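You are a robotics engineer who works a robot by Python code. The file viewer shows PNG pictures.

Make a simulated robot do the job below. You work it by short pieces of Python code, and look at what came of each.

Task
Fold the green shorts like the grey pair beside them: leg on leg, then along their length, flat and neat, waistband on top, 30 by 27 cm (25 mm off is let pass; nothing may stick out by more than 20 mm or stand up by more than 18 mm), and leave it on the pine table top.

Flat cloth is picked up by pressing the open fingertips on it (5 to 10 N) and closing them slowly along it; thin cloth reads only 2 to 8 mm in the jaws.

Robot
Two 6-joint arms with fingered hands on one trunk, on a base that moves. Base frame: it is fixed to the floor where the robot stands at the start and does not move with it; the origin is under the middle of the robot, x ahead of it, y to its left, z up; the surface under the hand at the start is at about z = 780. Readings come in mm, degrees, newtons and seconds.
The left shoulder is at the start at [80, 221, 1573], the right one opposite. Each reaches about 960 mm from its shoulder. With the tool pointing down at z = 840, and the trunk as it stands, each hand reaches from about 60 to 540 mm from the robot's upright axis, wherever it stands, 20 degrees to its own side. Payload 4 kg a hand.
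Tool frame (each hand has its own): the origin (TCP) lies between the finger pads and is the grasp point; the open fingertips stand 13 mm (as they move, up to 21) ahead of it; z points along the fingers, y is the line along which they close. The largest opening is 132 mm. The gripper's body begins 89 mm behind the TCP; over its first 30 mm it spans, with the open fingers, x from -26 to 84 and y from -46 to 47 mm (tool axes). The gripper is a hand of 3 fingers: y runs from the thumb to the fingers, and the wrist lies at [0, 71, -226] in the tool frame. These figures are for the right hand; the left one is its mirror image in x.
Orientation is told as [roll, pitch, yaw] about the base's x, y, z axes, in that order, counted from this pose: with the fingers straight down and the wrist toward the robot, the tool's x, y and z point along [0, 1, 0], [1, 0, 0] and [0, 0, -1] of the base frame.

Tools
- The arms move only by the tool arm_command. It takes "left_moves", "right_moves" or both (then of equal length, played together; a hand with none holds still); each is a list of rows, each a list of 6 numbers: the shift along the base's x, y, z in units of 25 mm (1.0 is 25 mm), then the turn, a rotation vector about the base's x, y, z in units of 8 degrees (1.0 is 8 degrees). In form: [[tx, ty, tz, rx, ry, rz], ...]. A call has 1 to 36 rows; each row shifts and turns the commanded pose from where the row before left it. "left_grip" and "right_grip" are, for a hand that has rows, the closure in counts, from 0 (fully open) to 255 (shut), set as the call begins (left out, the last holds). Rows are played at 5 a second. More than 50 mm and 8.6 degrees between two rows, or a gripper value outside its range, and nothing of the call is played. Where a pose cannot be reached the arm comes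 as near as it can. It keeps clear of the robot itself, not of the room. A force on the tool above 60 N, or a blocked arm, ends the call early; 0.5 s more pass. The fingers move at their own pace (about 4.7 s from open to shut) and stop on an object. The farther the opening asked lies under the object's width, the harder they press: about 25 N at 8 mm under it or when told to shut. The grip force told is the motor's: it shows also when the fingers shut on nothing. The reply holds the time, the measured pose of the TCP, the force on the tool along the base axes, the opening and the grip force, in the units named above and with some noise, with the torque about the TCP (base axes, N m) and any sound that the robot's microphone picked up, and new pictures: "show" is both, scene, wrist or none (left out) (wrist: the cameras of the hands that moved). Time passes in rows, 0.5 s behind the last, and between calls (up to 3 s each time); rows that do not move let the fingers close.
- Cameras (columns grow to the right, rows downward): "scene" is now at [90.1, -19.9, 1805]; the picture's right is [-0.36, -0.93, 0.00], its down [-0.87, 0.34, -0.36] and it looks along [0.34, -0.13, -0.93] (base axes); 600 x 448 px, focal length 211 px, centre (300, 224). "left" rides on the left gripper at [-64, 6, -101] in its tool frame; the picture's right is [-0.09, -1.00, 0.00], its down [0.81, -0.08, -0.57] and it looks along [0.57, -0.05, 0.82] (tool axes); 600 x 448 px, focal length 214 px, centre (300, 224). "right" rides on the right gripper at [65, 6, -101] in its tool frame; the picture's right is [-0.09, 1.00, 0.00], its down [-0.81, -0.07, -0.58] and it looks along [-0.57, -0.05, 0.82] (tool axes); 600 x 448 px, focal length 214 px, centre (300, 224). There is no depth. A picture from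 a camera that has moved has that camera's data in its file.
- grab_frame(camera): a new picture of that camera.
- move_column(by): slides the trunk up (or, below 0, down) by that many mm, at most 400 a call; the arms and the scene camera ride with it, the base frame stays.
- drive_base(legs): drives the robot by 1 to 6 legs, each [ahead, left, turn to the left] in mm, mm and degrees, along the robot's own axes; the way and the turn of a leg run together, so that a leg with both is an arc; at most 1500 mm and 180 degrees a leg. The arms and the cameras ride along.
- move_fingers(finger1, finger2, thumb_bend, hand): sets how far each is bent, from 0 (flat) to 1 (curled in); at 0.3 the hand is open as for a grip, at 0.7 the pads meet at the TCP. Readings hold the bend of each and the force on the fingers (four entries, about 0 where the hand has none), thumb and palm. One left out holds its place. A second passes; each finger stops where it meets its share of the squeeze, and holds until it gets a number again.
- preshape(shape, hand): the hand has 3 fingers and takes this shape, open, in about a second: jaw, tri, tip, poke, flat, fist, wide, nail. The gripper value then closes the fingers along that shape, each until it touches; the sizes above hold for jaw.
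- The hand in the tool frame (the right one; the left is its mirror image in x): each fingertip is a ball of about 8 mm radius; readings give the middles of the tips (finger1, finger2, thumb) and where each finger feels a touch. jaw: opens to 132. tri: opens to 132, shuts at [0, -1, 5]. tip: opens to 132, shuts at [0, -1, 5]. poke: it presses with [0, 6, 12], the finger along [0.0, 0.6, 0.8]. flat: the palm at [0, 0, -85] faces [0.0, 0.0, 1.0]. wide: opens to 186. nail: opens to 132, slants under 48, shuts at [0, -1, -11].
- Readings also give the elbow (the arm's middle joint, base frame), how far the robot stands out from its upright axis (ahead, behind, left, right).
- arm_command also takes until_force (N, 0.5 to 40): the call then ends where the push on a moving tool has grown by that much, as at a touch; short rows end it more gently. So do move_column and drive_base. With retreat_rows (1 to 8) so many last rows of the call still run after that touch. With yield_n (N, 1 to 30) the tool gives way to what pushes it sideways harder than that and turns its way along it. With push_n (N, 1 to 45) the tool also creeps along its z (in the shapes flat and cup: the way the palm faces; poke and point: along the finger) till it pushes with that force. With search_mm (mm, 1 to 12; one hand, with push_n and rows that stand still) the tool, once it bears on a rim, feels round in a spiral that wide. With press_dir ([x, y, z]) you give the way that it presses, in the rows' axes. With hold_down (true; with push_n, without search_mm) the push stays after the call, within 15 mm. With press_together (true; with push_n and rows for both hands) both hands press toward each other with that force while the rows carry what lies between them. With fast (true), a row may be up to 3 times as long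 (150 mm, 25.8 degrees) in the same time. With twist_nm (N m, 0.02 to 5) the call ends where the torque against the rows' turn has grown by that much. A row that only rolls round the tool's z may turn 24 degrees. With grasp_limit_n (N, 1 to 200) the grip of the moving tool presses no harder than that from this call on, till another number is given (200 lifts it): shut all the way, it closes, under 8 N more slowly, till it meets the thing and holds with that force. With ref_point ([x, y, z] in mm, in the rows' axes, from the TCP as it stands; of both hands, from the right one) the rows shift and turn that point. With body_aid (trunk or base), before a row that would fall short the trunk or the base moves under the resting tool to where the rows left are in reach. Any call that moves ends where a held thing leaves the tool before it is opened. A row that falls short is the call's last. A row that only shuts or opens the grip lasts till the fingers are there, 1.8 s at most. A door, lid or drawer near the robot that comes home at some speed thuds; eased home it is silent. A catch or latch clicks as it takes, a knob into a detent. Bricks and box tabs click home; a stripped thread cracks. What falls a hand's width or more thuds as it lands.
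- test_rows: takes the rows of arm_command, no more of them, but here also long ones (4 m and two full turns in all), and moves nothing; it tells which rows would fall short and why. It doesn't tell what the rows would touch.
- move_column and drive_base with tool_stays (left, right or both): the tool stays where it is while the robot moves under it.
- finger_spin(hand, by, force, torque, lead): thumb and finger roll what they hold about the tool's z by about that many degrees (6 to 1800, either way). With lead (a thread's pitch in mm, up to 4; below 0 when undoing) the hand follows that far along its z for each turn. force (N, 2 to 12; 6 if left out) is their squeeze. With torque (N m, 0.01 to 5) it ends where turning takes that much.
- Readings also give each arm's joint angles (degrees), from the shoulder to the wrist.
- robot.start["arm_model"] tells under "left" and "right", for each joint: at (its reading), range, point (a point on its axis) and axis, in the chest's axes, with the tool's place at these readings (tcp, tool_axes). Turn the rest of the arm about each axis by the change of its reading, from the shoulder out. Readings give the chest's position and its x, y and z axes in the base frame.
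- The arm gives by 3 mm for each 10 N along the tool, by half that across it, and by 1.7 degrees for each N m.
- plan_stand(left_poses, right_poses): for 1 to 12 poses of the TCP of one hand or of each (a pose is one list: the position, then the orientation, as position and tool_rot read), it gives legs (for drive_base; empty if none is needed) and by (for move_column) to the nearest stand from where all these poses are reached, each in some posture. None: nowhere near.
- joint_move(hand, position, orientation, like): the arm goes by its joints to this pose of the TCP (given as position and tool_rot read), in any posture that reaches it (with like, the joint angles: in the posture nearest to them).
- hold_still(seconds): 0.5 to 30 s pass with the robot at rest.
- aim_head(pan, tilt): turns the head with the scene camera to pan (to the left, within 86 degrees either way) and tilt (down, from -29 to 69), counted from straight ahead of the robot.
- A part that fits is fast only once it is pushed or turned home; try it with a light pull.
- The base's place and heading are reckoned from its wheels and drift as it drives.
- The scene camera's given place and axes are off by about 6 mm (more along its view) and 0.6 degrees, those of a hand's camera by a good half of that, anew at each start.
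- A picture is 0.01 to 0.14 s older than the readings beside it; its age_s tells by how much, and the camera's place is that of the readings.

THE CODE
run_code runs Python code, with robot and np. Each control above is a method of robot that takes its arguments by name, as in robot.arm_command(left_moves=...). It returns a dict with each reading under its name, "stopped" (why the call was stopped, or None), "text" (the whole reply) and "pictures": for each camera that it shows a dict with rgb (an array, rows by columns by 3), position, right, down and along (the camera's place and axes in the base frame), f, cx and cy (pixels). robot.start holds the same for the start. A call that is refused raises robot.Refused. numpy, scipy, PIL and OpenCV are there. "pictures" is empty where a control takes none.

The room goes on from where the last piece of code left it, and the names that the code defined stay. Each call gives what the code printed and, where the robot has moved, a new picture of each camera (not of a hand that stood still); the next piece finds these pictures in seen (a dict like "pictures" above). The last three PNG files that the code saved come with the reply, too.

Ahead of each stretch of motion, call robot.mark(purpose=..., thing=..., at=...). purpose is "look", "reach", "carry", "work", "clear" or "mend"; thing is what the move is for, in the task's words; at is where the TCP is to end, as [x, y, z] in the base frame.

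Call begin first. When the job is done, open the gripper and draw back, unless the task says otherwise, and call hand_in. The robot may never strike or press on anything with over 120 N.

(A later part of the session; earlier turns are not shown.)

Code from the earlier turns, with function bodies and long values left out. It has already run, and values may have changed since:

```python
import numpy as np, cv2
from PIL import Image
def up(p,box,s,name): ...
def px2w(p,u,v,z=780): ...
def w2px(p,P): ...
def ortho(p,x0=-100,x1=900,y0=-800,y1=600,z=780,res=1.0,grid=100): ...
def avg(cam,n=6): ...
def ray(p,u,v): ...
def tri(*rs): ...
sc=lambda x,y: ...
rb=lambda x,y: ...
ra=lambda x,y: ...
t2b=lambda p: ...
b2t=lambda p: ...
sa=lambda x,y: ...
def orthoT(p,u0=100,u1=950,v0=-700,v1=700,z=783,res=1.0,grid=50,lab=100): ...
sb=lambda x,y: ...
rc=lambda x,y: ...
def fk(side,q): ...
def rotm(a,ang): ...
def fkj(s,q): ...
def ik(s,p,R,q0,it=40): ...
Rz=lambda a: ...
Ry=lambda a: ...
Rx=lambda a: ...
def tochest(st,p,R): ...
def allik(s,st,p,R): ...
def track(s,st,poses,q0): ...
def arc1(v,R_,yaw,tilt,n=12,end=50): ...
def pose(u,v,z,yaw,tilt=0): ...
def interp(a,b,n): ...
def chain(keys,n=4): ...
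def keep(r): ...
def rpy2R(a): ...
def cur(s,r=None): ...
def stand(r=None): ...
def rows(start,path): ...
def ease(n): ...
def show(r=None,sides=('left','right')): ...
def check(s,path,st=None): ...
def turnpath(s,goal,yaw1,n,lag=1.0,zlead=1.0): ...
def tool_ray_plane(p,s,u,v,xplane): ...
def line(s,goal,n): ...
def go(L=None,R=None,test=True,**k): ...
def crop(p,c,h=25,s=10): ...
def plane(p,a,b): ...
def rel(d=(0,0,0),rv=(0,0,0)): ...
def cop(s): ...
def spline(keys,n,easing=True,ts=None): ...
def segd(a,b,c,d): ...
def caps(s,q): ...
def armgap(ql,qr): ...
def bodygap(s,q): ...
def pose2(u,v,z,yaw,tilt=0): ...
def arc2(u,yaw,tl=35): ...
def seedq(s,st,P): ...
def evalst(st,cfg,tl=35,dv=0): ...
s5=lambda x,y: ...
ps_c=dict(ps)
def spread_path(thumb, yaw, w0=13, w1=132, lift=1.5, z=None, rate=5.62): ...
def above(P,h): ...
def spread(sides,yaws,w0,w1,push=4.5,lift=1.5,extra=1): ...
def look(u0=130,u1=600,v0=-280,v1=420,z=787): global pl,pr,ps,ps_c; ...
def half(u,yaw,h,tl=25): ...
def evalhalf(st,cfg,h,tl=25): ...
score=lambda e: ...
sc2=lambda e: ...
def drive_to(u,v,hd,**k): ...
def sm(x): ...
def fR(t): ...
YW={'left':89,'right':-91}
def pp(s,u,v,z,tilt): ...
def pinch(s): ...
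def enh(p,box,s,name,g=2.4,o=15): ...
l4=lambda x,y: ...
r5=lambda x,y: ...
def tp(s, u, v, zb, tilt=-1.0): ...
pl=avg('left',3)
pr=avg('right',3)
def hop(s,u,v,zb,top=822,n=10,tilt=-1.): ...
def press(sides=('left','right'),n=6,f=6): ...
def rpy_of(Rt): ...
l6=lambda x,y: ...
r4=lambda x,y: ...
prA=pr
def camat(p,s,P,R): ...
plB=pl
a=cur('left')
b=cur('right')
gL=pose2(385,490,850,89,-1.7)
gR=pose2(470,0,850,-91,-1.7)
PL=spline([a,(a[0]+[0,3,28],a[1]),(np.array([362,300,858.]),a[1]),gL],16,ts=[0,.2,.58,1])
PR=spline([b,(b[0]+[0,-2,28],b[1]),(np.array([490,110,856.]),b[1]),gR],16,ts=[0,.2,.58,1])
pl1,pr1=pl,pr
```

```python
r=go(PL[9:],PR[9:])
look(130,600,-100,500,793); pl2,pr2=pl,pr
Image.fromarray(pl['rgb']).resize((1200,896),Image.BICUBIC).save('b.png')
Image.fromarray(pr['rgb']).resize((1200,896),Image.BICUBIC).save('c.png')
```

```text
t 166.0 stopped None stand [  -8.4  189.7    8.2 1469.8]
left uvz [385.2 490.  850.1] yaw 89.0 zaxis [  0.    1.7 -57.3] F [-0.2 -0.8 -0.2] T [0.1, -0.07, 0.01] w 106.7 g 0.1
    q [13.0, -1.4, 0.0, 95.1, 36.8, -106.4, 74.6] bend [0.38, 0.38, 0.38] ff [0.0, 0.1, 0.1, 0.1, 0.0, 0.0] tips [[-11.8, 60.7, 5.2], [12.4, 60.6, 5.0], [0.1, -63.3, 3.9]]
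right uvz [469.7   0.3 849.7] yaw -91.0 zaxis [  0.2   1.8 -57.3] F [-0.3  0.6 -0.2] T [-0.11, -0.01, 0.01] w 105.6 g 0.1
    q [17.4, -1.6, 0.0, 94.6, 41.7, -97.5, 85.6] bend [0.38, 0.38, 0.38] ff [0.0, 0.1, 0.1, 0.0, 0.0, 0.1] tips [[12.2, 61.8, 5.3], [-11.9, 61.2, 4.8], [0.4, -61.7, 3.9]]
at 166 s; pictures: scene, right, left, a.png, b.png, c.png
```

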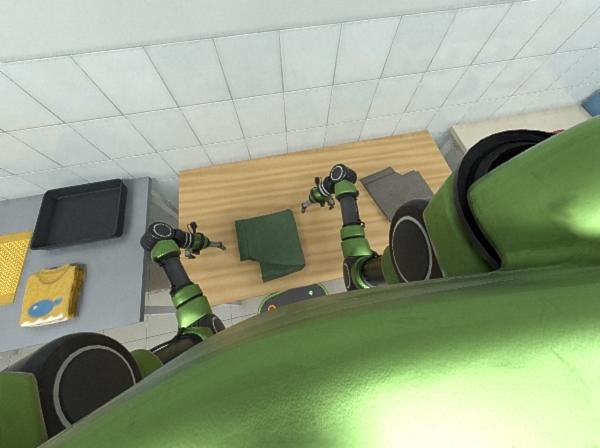

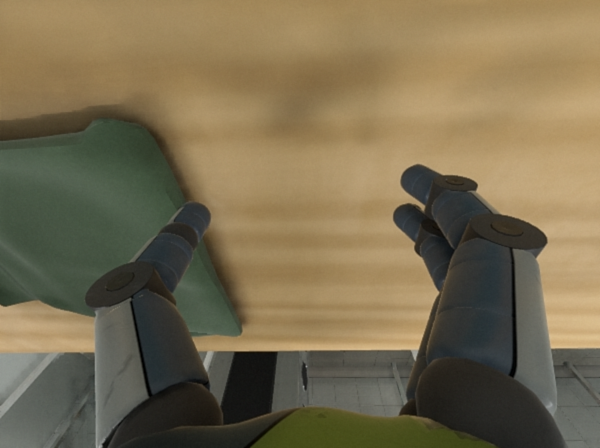

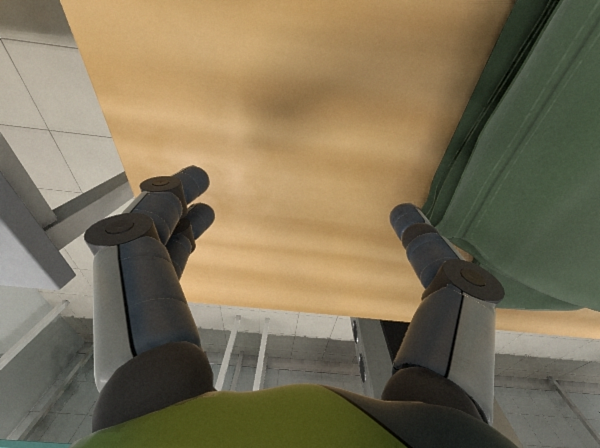

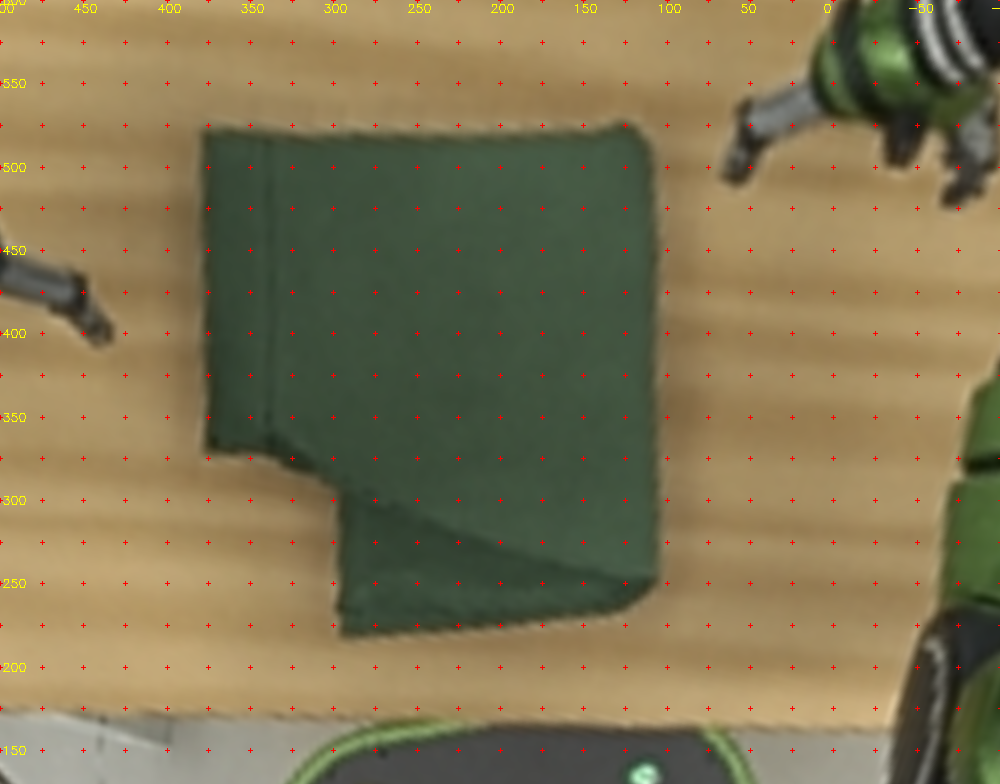

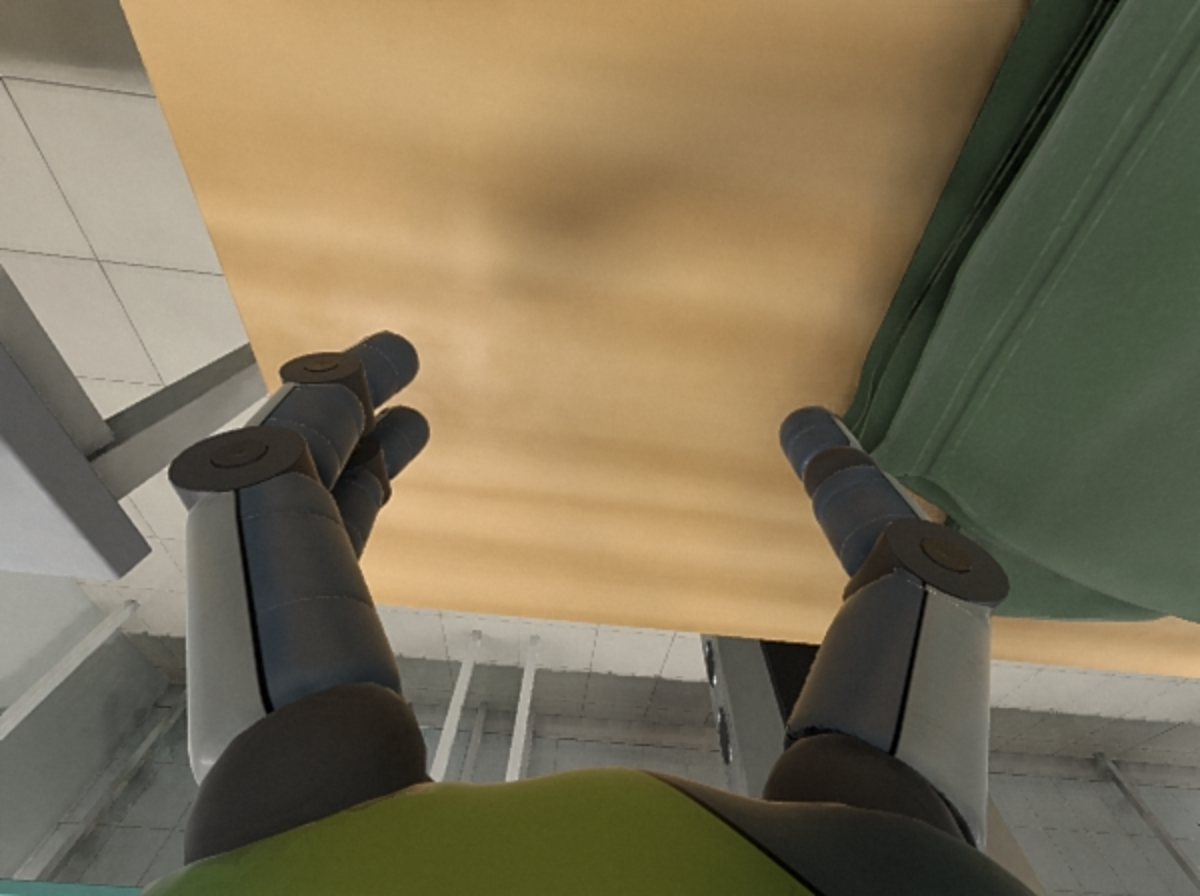

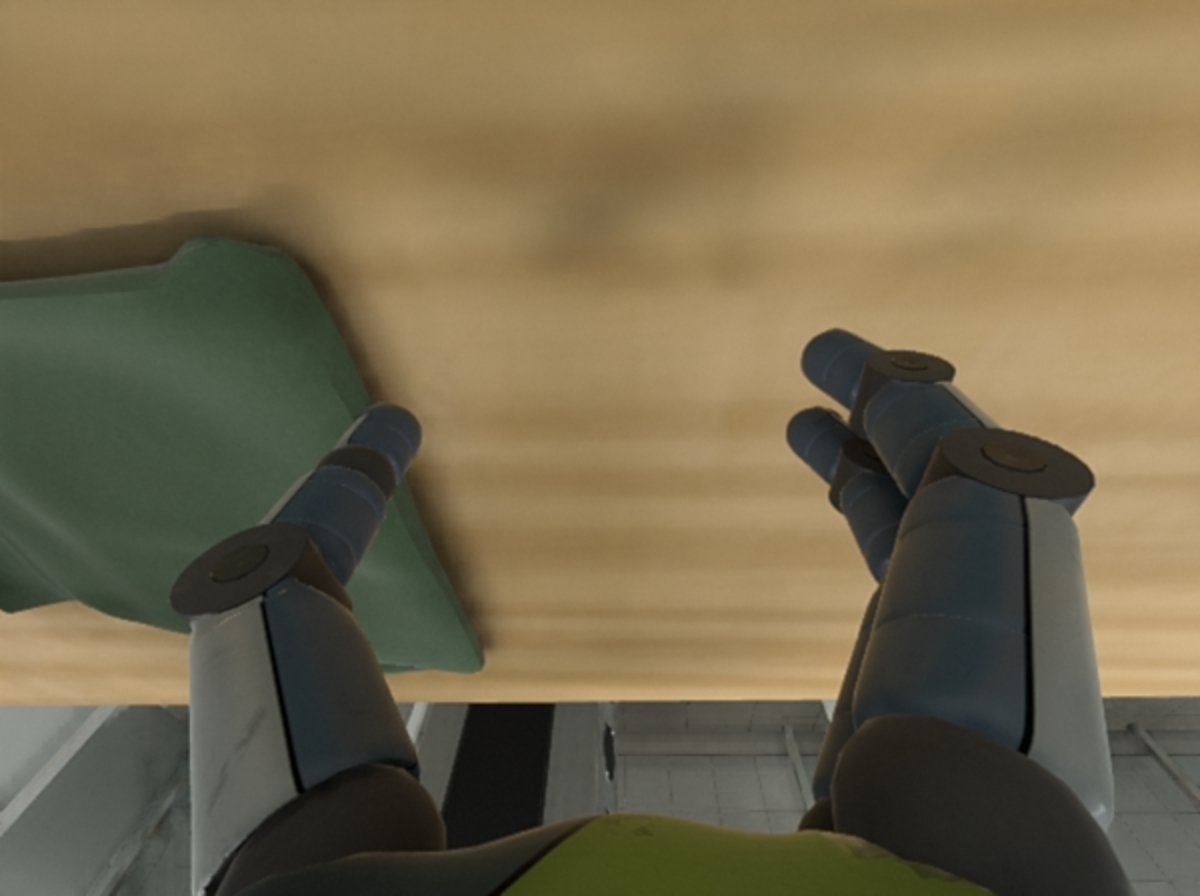

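```python
def T(*a):
    P,e=tri(*[ray(p,x/2-.25,y/2-.25) for p,x,y in a]); return b2t(P).round(1).tolist(),e
print('far corner a',T((pr1,517,281),(pr2,168,260)))
print('far corner b',T((pr1,535,268),(pr2,190,240)))
print('far corner c',T((pr1,605,280),(pr2,295,258)))
print('near fold corner',T((pr1,640,671),(pr2,483,668)))
print('waist seam near end',T((pl1,518,391),(pl2,922,477)))
# curves in one picture against curves in the other: heights along them
def curve_h(pa,A,pb,Bp):
    out=[]
    Bp=np.array(Bp,float); s=np.linspace(0,len(Bp)-1,400); Bi=np.c_[np.interp(s,range(len(Bp)),Bp[:,0]),np.interp(s,range(len(Bp)),Bp[:,1])]/2-.25
    for x,y in A:
        zs=np.arange(775,835,.25); P=np.array([px2w(pa,x/2-.25,y/2-.25,z) for z in zs]); q=w2px(pb,P)
        d=np.linalg.norm(q[:,None]-Bi[None],axis=2).min(1); k=d.argmin(); out.append((b2t(P[k]).round(0).tolist(),round(d[k],1)))
    return out
for o in curve_h(pl1,[(503,5),(508,80),(512,160),(513,240),(515,320),(517,380)],pl2,[(1200,42),(1150,110),(1100,185),(1050,270),(1000,350),(960,415),(922,477)]): print('seam',o)
for o in curve_h(pl1,[(363,5),(372,70),(385,140),(404,215),(413,290),(422,380)],pl2,[(1120,0),(1060,110),(1010,190),(960,270),(930,340),(895,410),(870,452)]): print('edge top',o)
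enh(pl2,(400,0,600,280),4,'b.png',g=2.2,o=10); enh(pl1,(150,0,450,300),3,'c.png',g=2.2,o=10)
Image.fromarray(orthoT(ps_c,130,700,-650,450,z=790,res=1.0,grid=50,lab=100)).save('a.png')
```

```text
far corner a ([520.3, 136.3, 807.0], [0.3, 0.3])
far corner b ([523.8, 130.3, 801.9], [0.7, 0.7])
far corner c ([514.0, 107.7, 788.9], [0.2, 0.2])
near fold corner ([248.2, 108.6, 797.0], [0.4, 0.4])
waist seam near end ([335.2, 337.2, 789.3], [0.4, 0.4])
seam ([456.0, 338.0, 786.0], np.float64(0.3))
seam ([440.0, 337.0, 786.0], np.float64(0.3))
seam ([420.0, 337.0, 787.0], np.float64(0.2))
seam ([396.0, 337.0, 788.0], np.float64(0.3))
seam ([367.0, 337.0, 789.0], np.float64(0.1))
seam ([341.0, 337.0, 790.0], np.float64(0.1))
edge top ([452.0, 373.0, 797.0], np.float64(0.3))
edge top ([439.0, 374.0, 797.0], np.float64(0.2))
edge top ([422.0, 374.0, 796.0], np.float64(0.3))
edge top ([402.0, 372.0, 796.0], np.float64(0.3))
edge top ([378.0, 373.0, 798.0], np.float64(0.1))
edge top ([343.0, 373.0, 801.0], np.float64(10.4))
at 166 s; pictures: b.png, c.png, a.png
```

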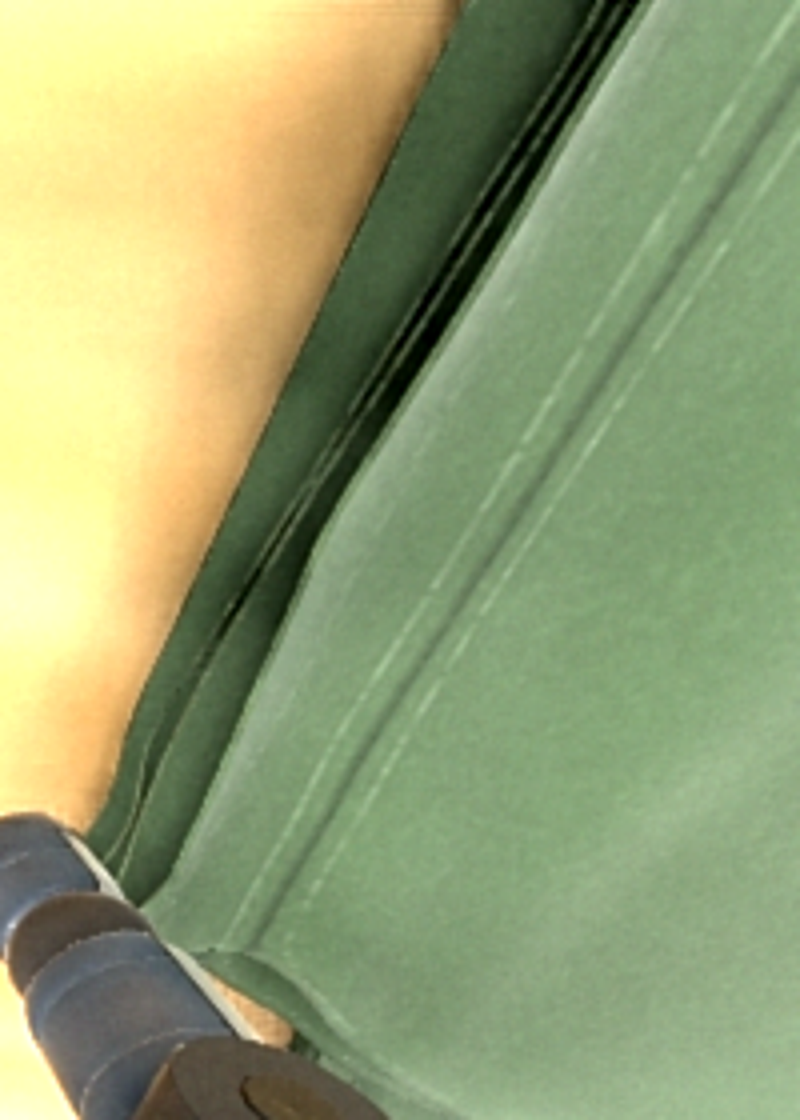

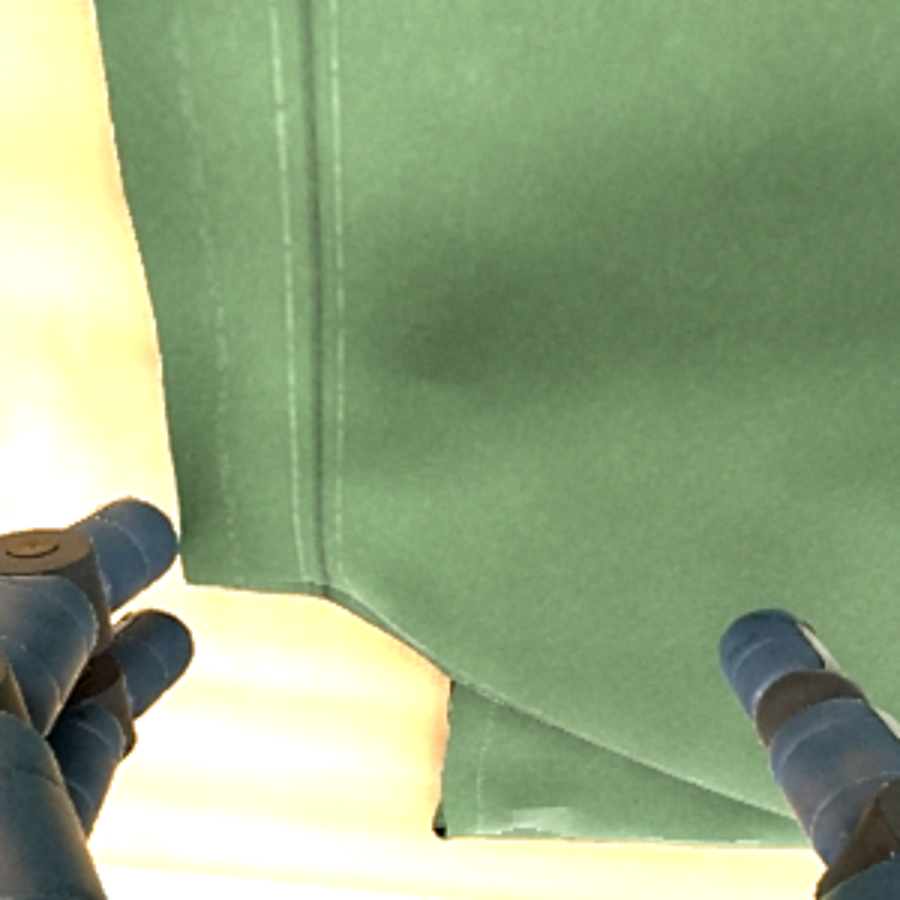

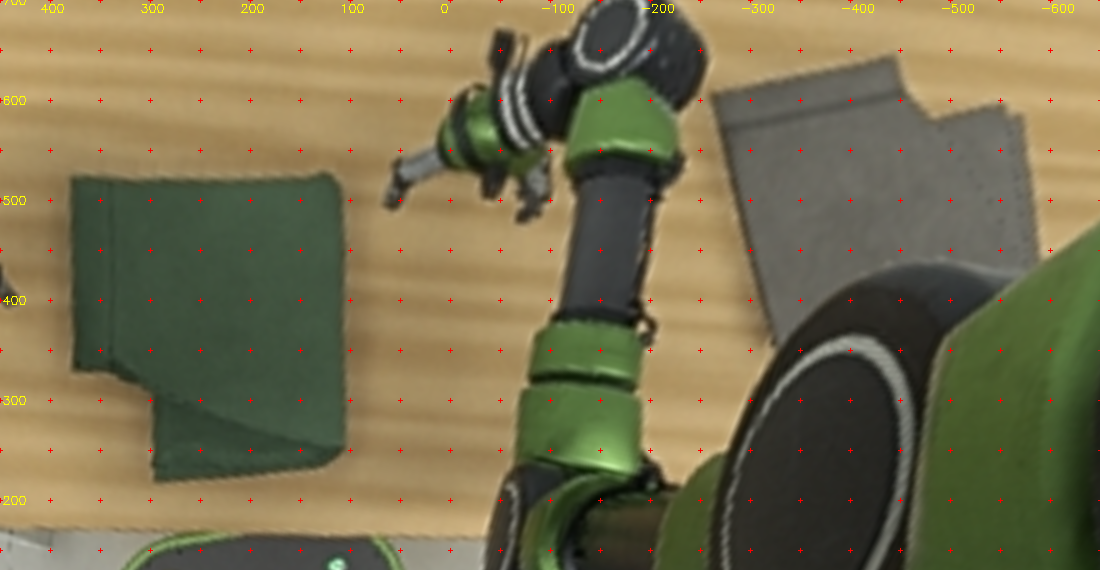

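```python
def crop(p,box,s,g=2.4,o=10):
    im=np.clip((p['rgb'].astype(float)[box[1]:box[3],box[0]:box[2]]-o)*g,0,255).astype(np.uint8)
    return Image.fromarray(im).resize((im.shape[1]*s,im.shape[0]*s),Image.BICUBIC)
A=crop(pr1,(200,100,340,200),7); B=crop(pr2,(40,90,200,190),7)
A.save('b.png'); B.save('c.png')
ims=[]
for p in (pr1,pr2,ps_c):
    ims.append(np.clip((orthoT(p,460,560,80,390,z=795,res=0.3,grid=20,lab=20).astype(float)-10)*1.8,0,255).astype(np.uint8))
Image.fromarray(np.vstack(ims)).save('a.png')
print([b2t(p['position']).round(0) for p in (pr1,pr2,ps_c)])
```

```text
[array([554., 100., 955.]), array([534., -10., 951.]), array([  89.,  168., 1702.])]
at 166 s; pictures: b.png, c.png, a.png
```

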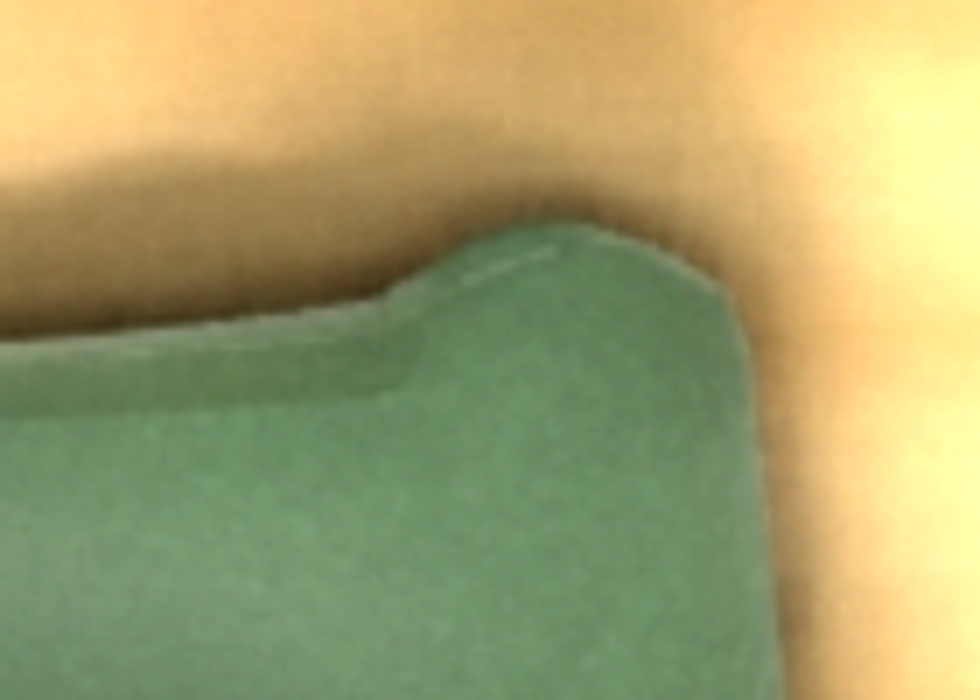

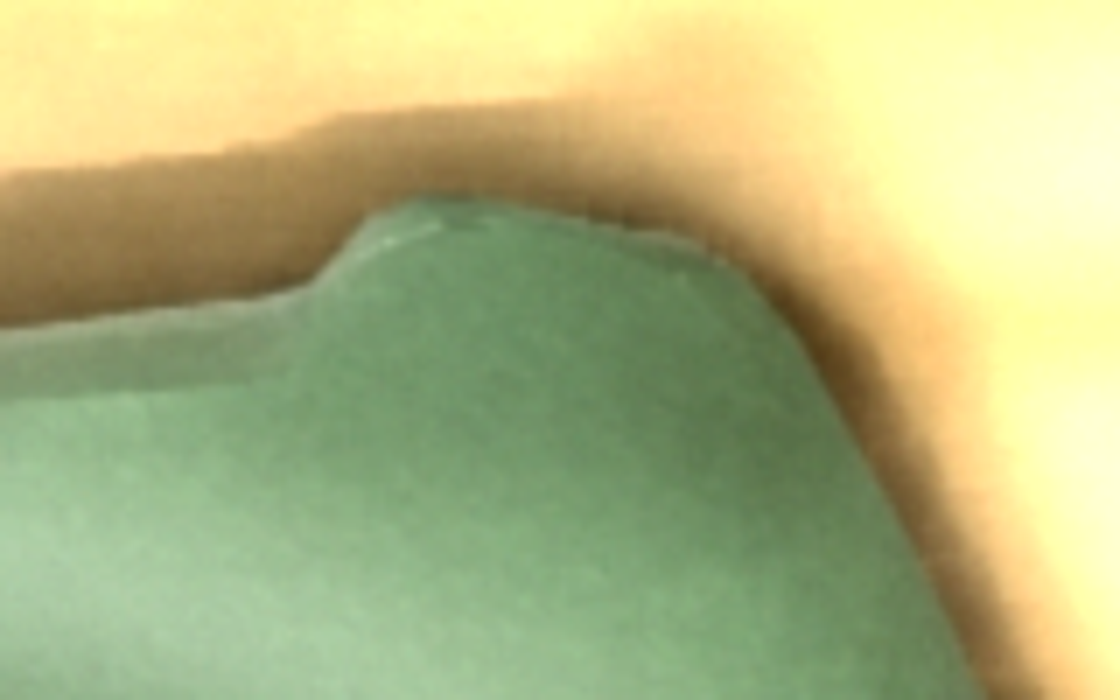

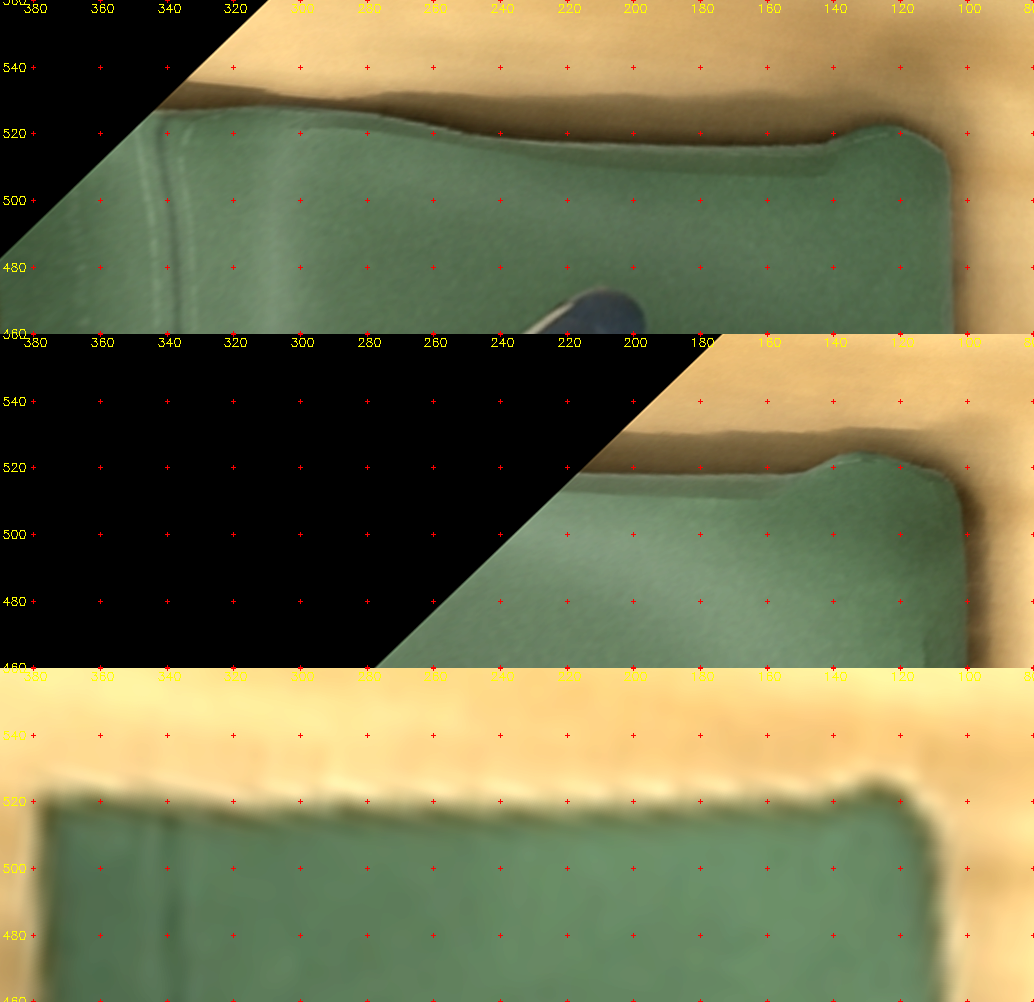

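```python
A=crop(pl1,(280,240,440,295),7,2.6); B=crop(plB,(170,270,330,325),7,2.6); C=crop(pr1,(180,305,340,360),7,2.6); D=crop(pl2,(440,265,600,320),7,2.6)
Image.fromarray(np.vstack([np.array(x) for x in (A,B,C)])).save('b.png')
ims=[]
for p in (pl1,plB,pr1,ps_c):
    ims.append(np.clip((orthoT(p,195,285,80,330,z=792,res=0.3,grid=20,lab=20).astype(float)-10)*2.2,0,255).astype(np.uint8))
Image.fromarray(np.vstack(ims)).save('a.png')
print([b2t(p['position']).round(0) for p in (pl1,plB,pr1,ps_c)])
```

```text
[array([425., 302., 957.]), array([416., 185., 904.]), array([554., 100., 955.]), array([  89.,  168., 1702.])]
at 166 s; pictures: b.png, a.png
```

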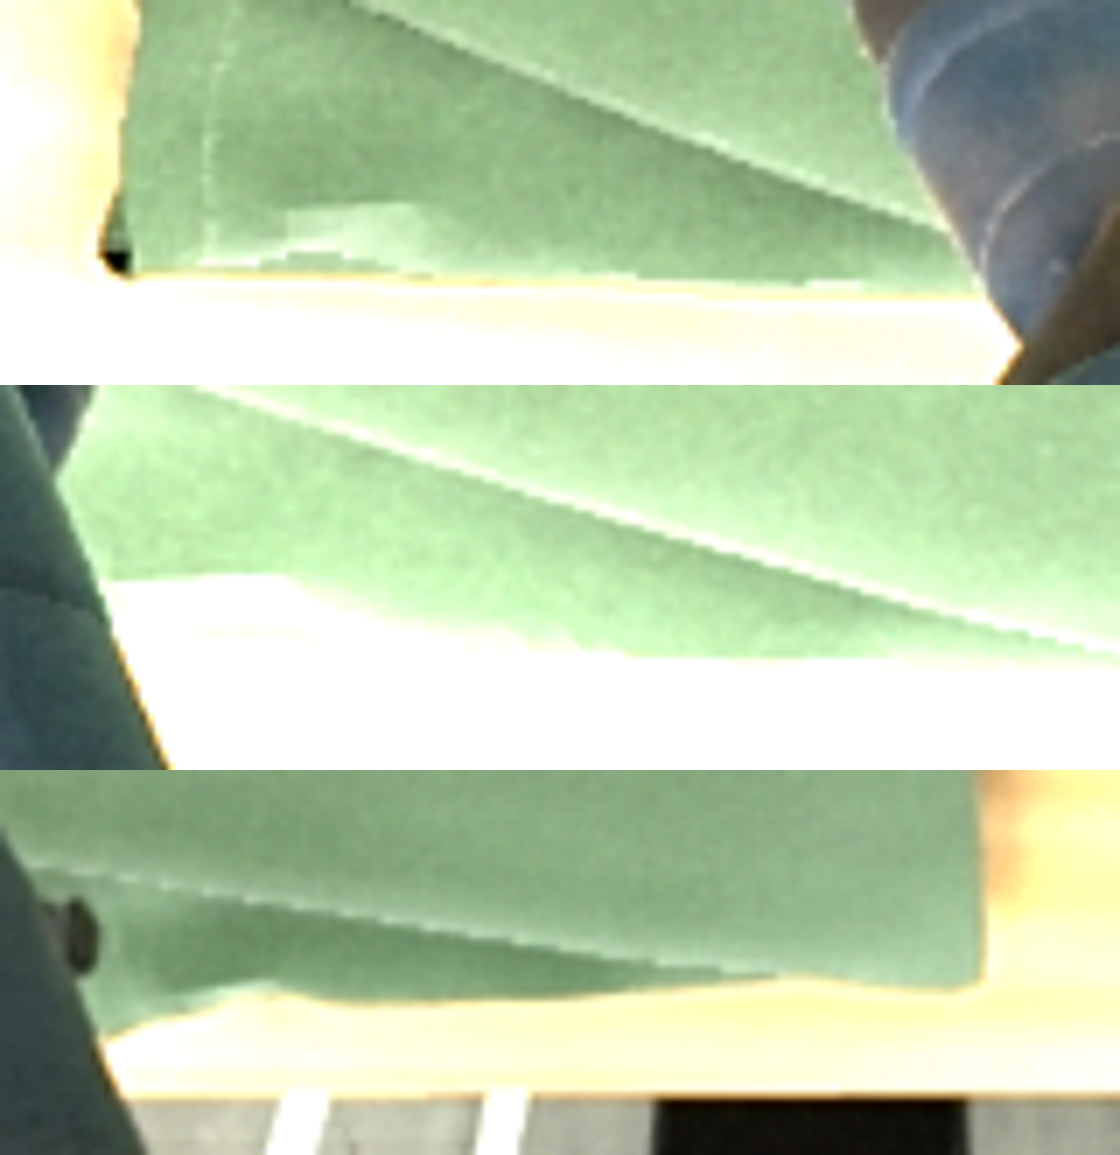

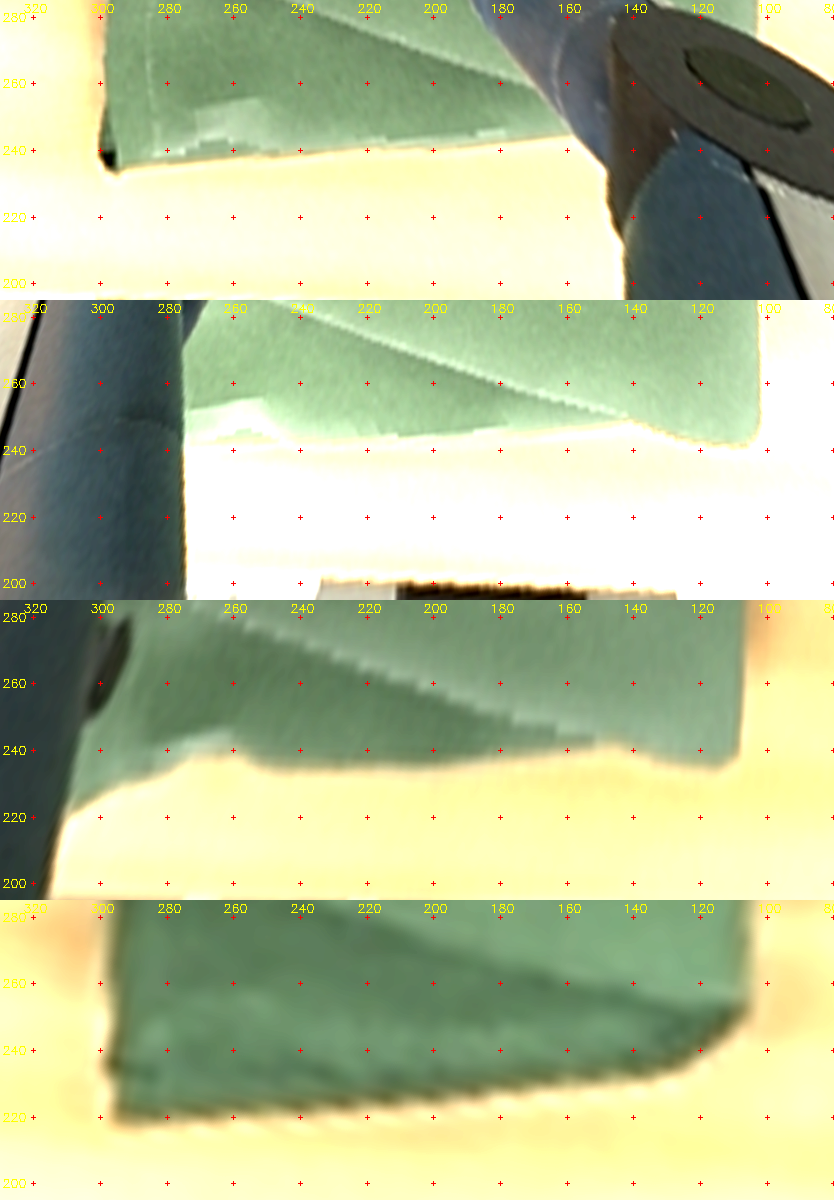

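```python
A=crop(prA,(195,330,275,380),10,2.4); B=crop(pl1,(270,245,350,295),10,2.0)
Image.fromarray(np.vstack([np.array(x) for x in (A,B)])).save('b.png')
for z in (790,795,800,805):
    print(z,b2t(px2w(prA,229,367.6,z)).round(0),b2t(px2w(pl1,298.5,279,z)).round(0), b2t(px2w(ps_c,*w2px(ps_c,t2b([237,298,792])),z)).round(0))
print(robot.start['arm_model']['right'])
```

```text
790 [215. 303. 790.] [232. 295. 790.] [237. 298. 790.]
795 [228. 297. 795.] [237. 295. 795.] [237. 298. 795.]
800 [240. 292. 800.] [243. 295. 800.] [236. 297. 800.]
805 [253. 286. 805.] [249. 295. 805.] [235. 296. 805.]
{'at': [7.38, 42.49, 0.0, 33.77, -5.24, -115.88, -7.64], 'range': [[-107.0, 107.0], [-66.0, 124.0], [0.0, 0.0], [2.0, 147.0], [-164.0, 164.0], [-115.0, 115.0], [-172.0, 172.0]], 'point': [[74.7, -222.1, 103.8], [75.0, -222.0, 0.2], [150.7, -231.7, -82.5], [354.8, -258.0, -249.8], [451.5, -270.4, -312.4], [675.7, -299.4, -366.9], [630.9, -299.3, -420.7]], 'axis': [[0.0032, 0.0008, -1.0], [-0.1284, -0.9917, -0.0012], [0.0, 0.0, 0.0], [-0.1284, -0.9917, -0.0012], [0.9641, -0.1245, -0.2345], [-0.1066, -0.9904, 0.0877], [-0.6396, 0.0008, -0.7687]], 'slides': [False, False, False, False, False, False, False], 'tcp': [605.9, -299.7, -592.8], 'tool_axes': [[0.0045, 1.0, -0.0027], [1.0, -0.0045, 0.0042], [0.0042, -0.0027, -1.0]]}
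at 166 s; pictures: b.png
```

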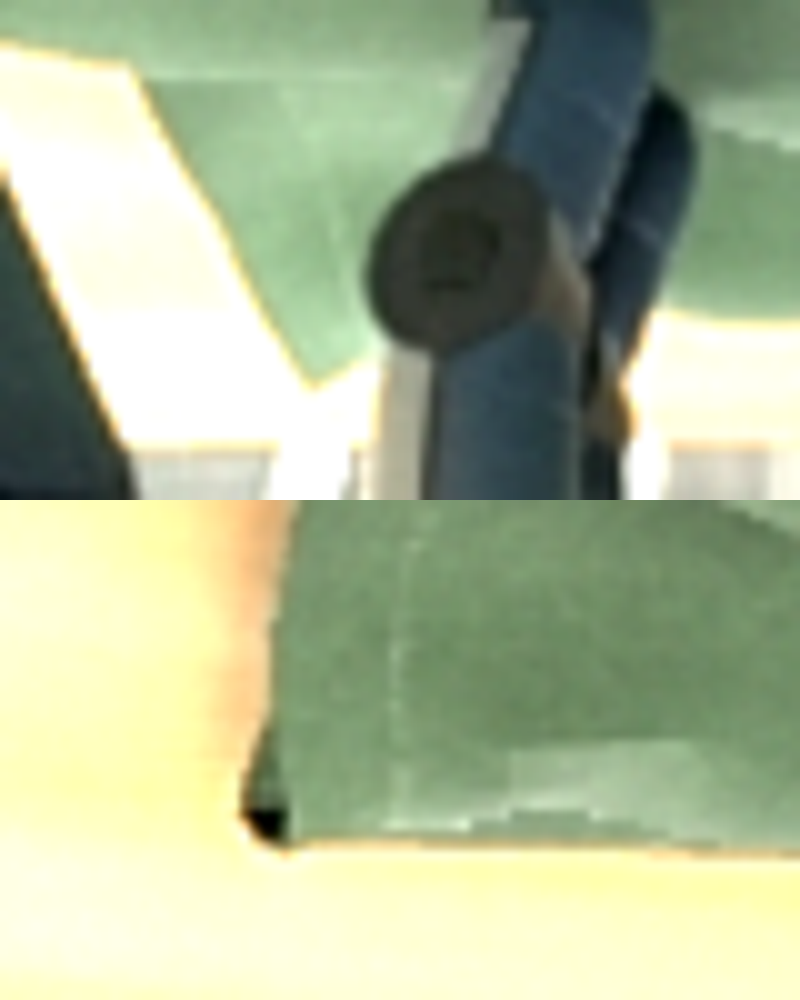

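```python
def edgepose(u,v,zb,yaw=-100,tilt=0,tip=(12,38,12)):
    R=pose2(0,0,0,yaw,tilt)[1]; return (np.array([u,v,zb+8.])-R@np.array(tip,float),R)
gR=edgepose(515,146,822); gL=tp('left',243,292,816,-1.7)
print(gR[0],gR[0]+gR[1]@[0,-38,12],gL[0])
PL=line('left',gL,10); PR=line('right',gR,10)
check('left',PL); check('right',PR)
print(robot.test_rows(left_moves=rows(cur('left'),PL),right_moves=rows(cur('right'),PR))['text'])
```

```text
[509.8 185.5 842. ] [516.4 222.9 830. ] [244.1 353.7 829.4]
left err 0.0 at [] min [  -8.4  -25.9   95.9   36.9 -105.8   75. ] max [ 12.3  -2.7 112.2  38.4 -87.8  87.2] step 3.2
right err 0.0 at [] min [-10.5  -1.1  84.2  36.2 -95.6  87.5] max [ 15.3   6.3  93.7  41.6 -72.6 113.1] step 3.5
every row is in reach
left fingertips at the last pose, as now bent (base frame): [[370.0, 319.0, 826.0], [347.0, 327.0, 826.0], [319.0, 206.0, 823.0]]
right fingertips at the last pose, as now bent (base frame): [[524.0, -35.0, 838.0], [503.0, -24.0, 838.0], [570.0, 79.0, 838.0]]
at 166 s; pictures: scene
```

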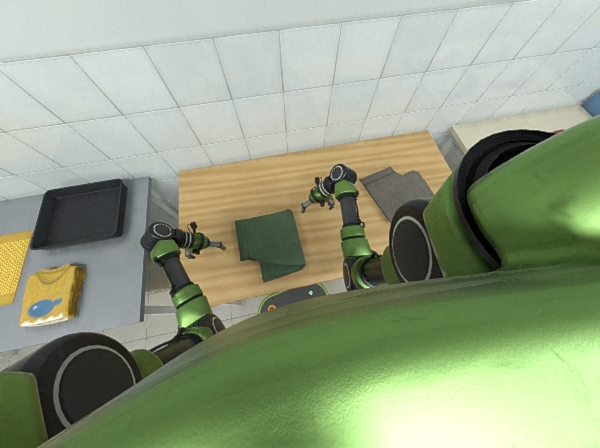

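```python
robot.mark(purpose='reach',thing='green shorts: raised far edge and hem corner',at=t2b([510,185,812]).tolist())
r=go(PL,PR,right_grip=140)
look(130,600,-100,500,793); pl3,pr3=pl,pr
Image.fromarray(pl['rgb']).resize((1200,896),Image.BICUBIC).save('b.png')
Image.fromarray(pr['rgb']).resize((1200,896),Image.BICUBIC).save('c.png')
```

```text
t 169.3 stopped None stand [  -9.   189.9    8.2 1469.8]
left uvz [244.2 353.7 829.1] yaw 89.0 zaxis [  0.    1.7 -57.3] F [-0.7 -0.3  0.5] T [0.01, -0.11, 0.02] w 106.7 g 0.1
    q [-8.7, -26.3, 0.0, 112.6, 38.3, -87.4, 87.4] bend [0.38, 0.38, 0.38] ff [0.0, 0.0, 0.1, 0.1, 0.0, 0.0] tips [[-11.8, 60.7, 5.2], [12.4, 60.6, 5.0], [0.1, -63.3, 3.9]]
right uvz [509.8 184.6 842.2] yaw -100.2 zaxis [  0.2  -0.  -57.3] F [-0.3 -0.5  0.1] T [0.07, -0.07, 0.01] w 59.2 g 0.0
    q [-10.4, 5.7, 0.0, 85.3, 36.1, -72.7, 113.2] bend [0.52, 0.52, 0.52] ff [0.0, 0.0, 0.0, 0.0, 0.1, 0.1] tips [[11.1, 38.0, 5.4], [-11.4, 38.2, 4.7], [-0.7, -38.8, 4.0]]
at 169 s; pictures: scene, right, left, a.png, b.png, c.png
```

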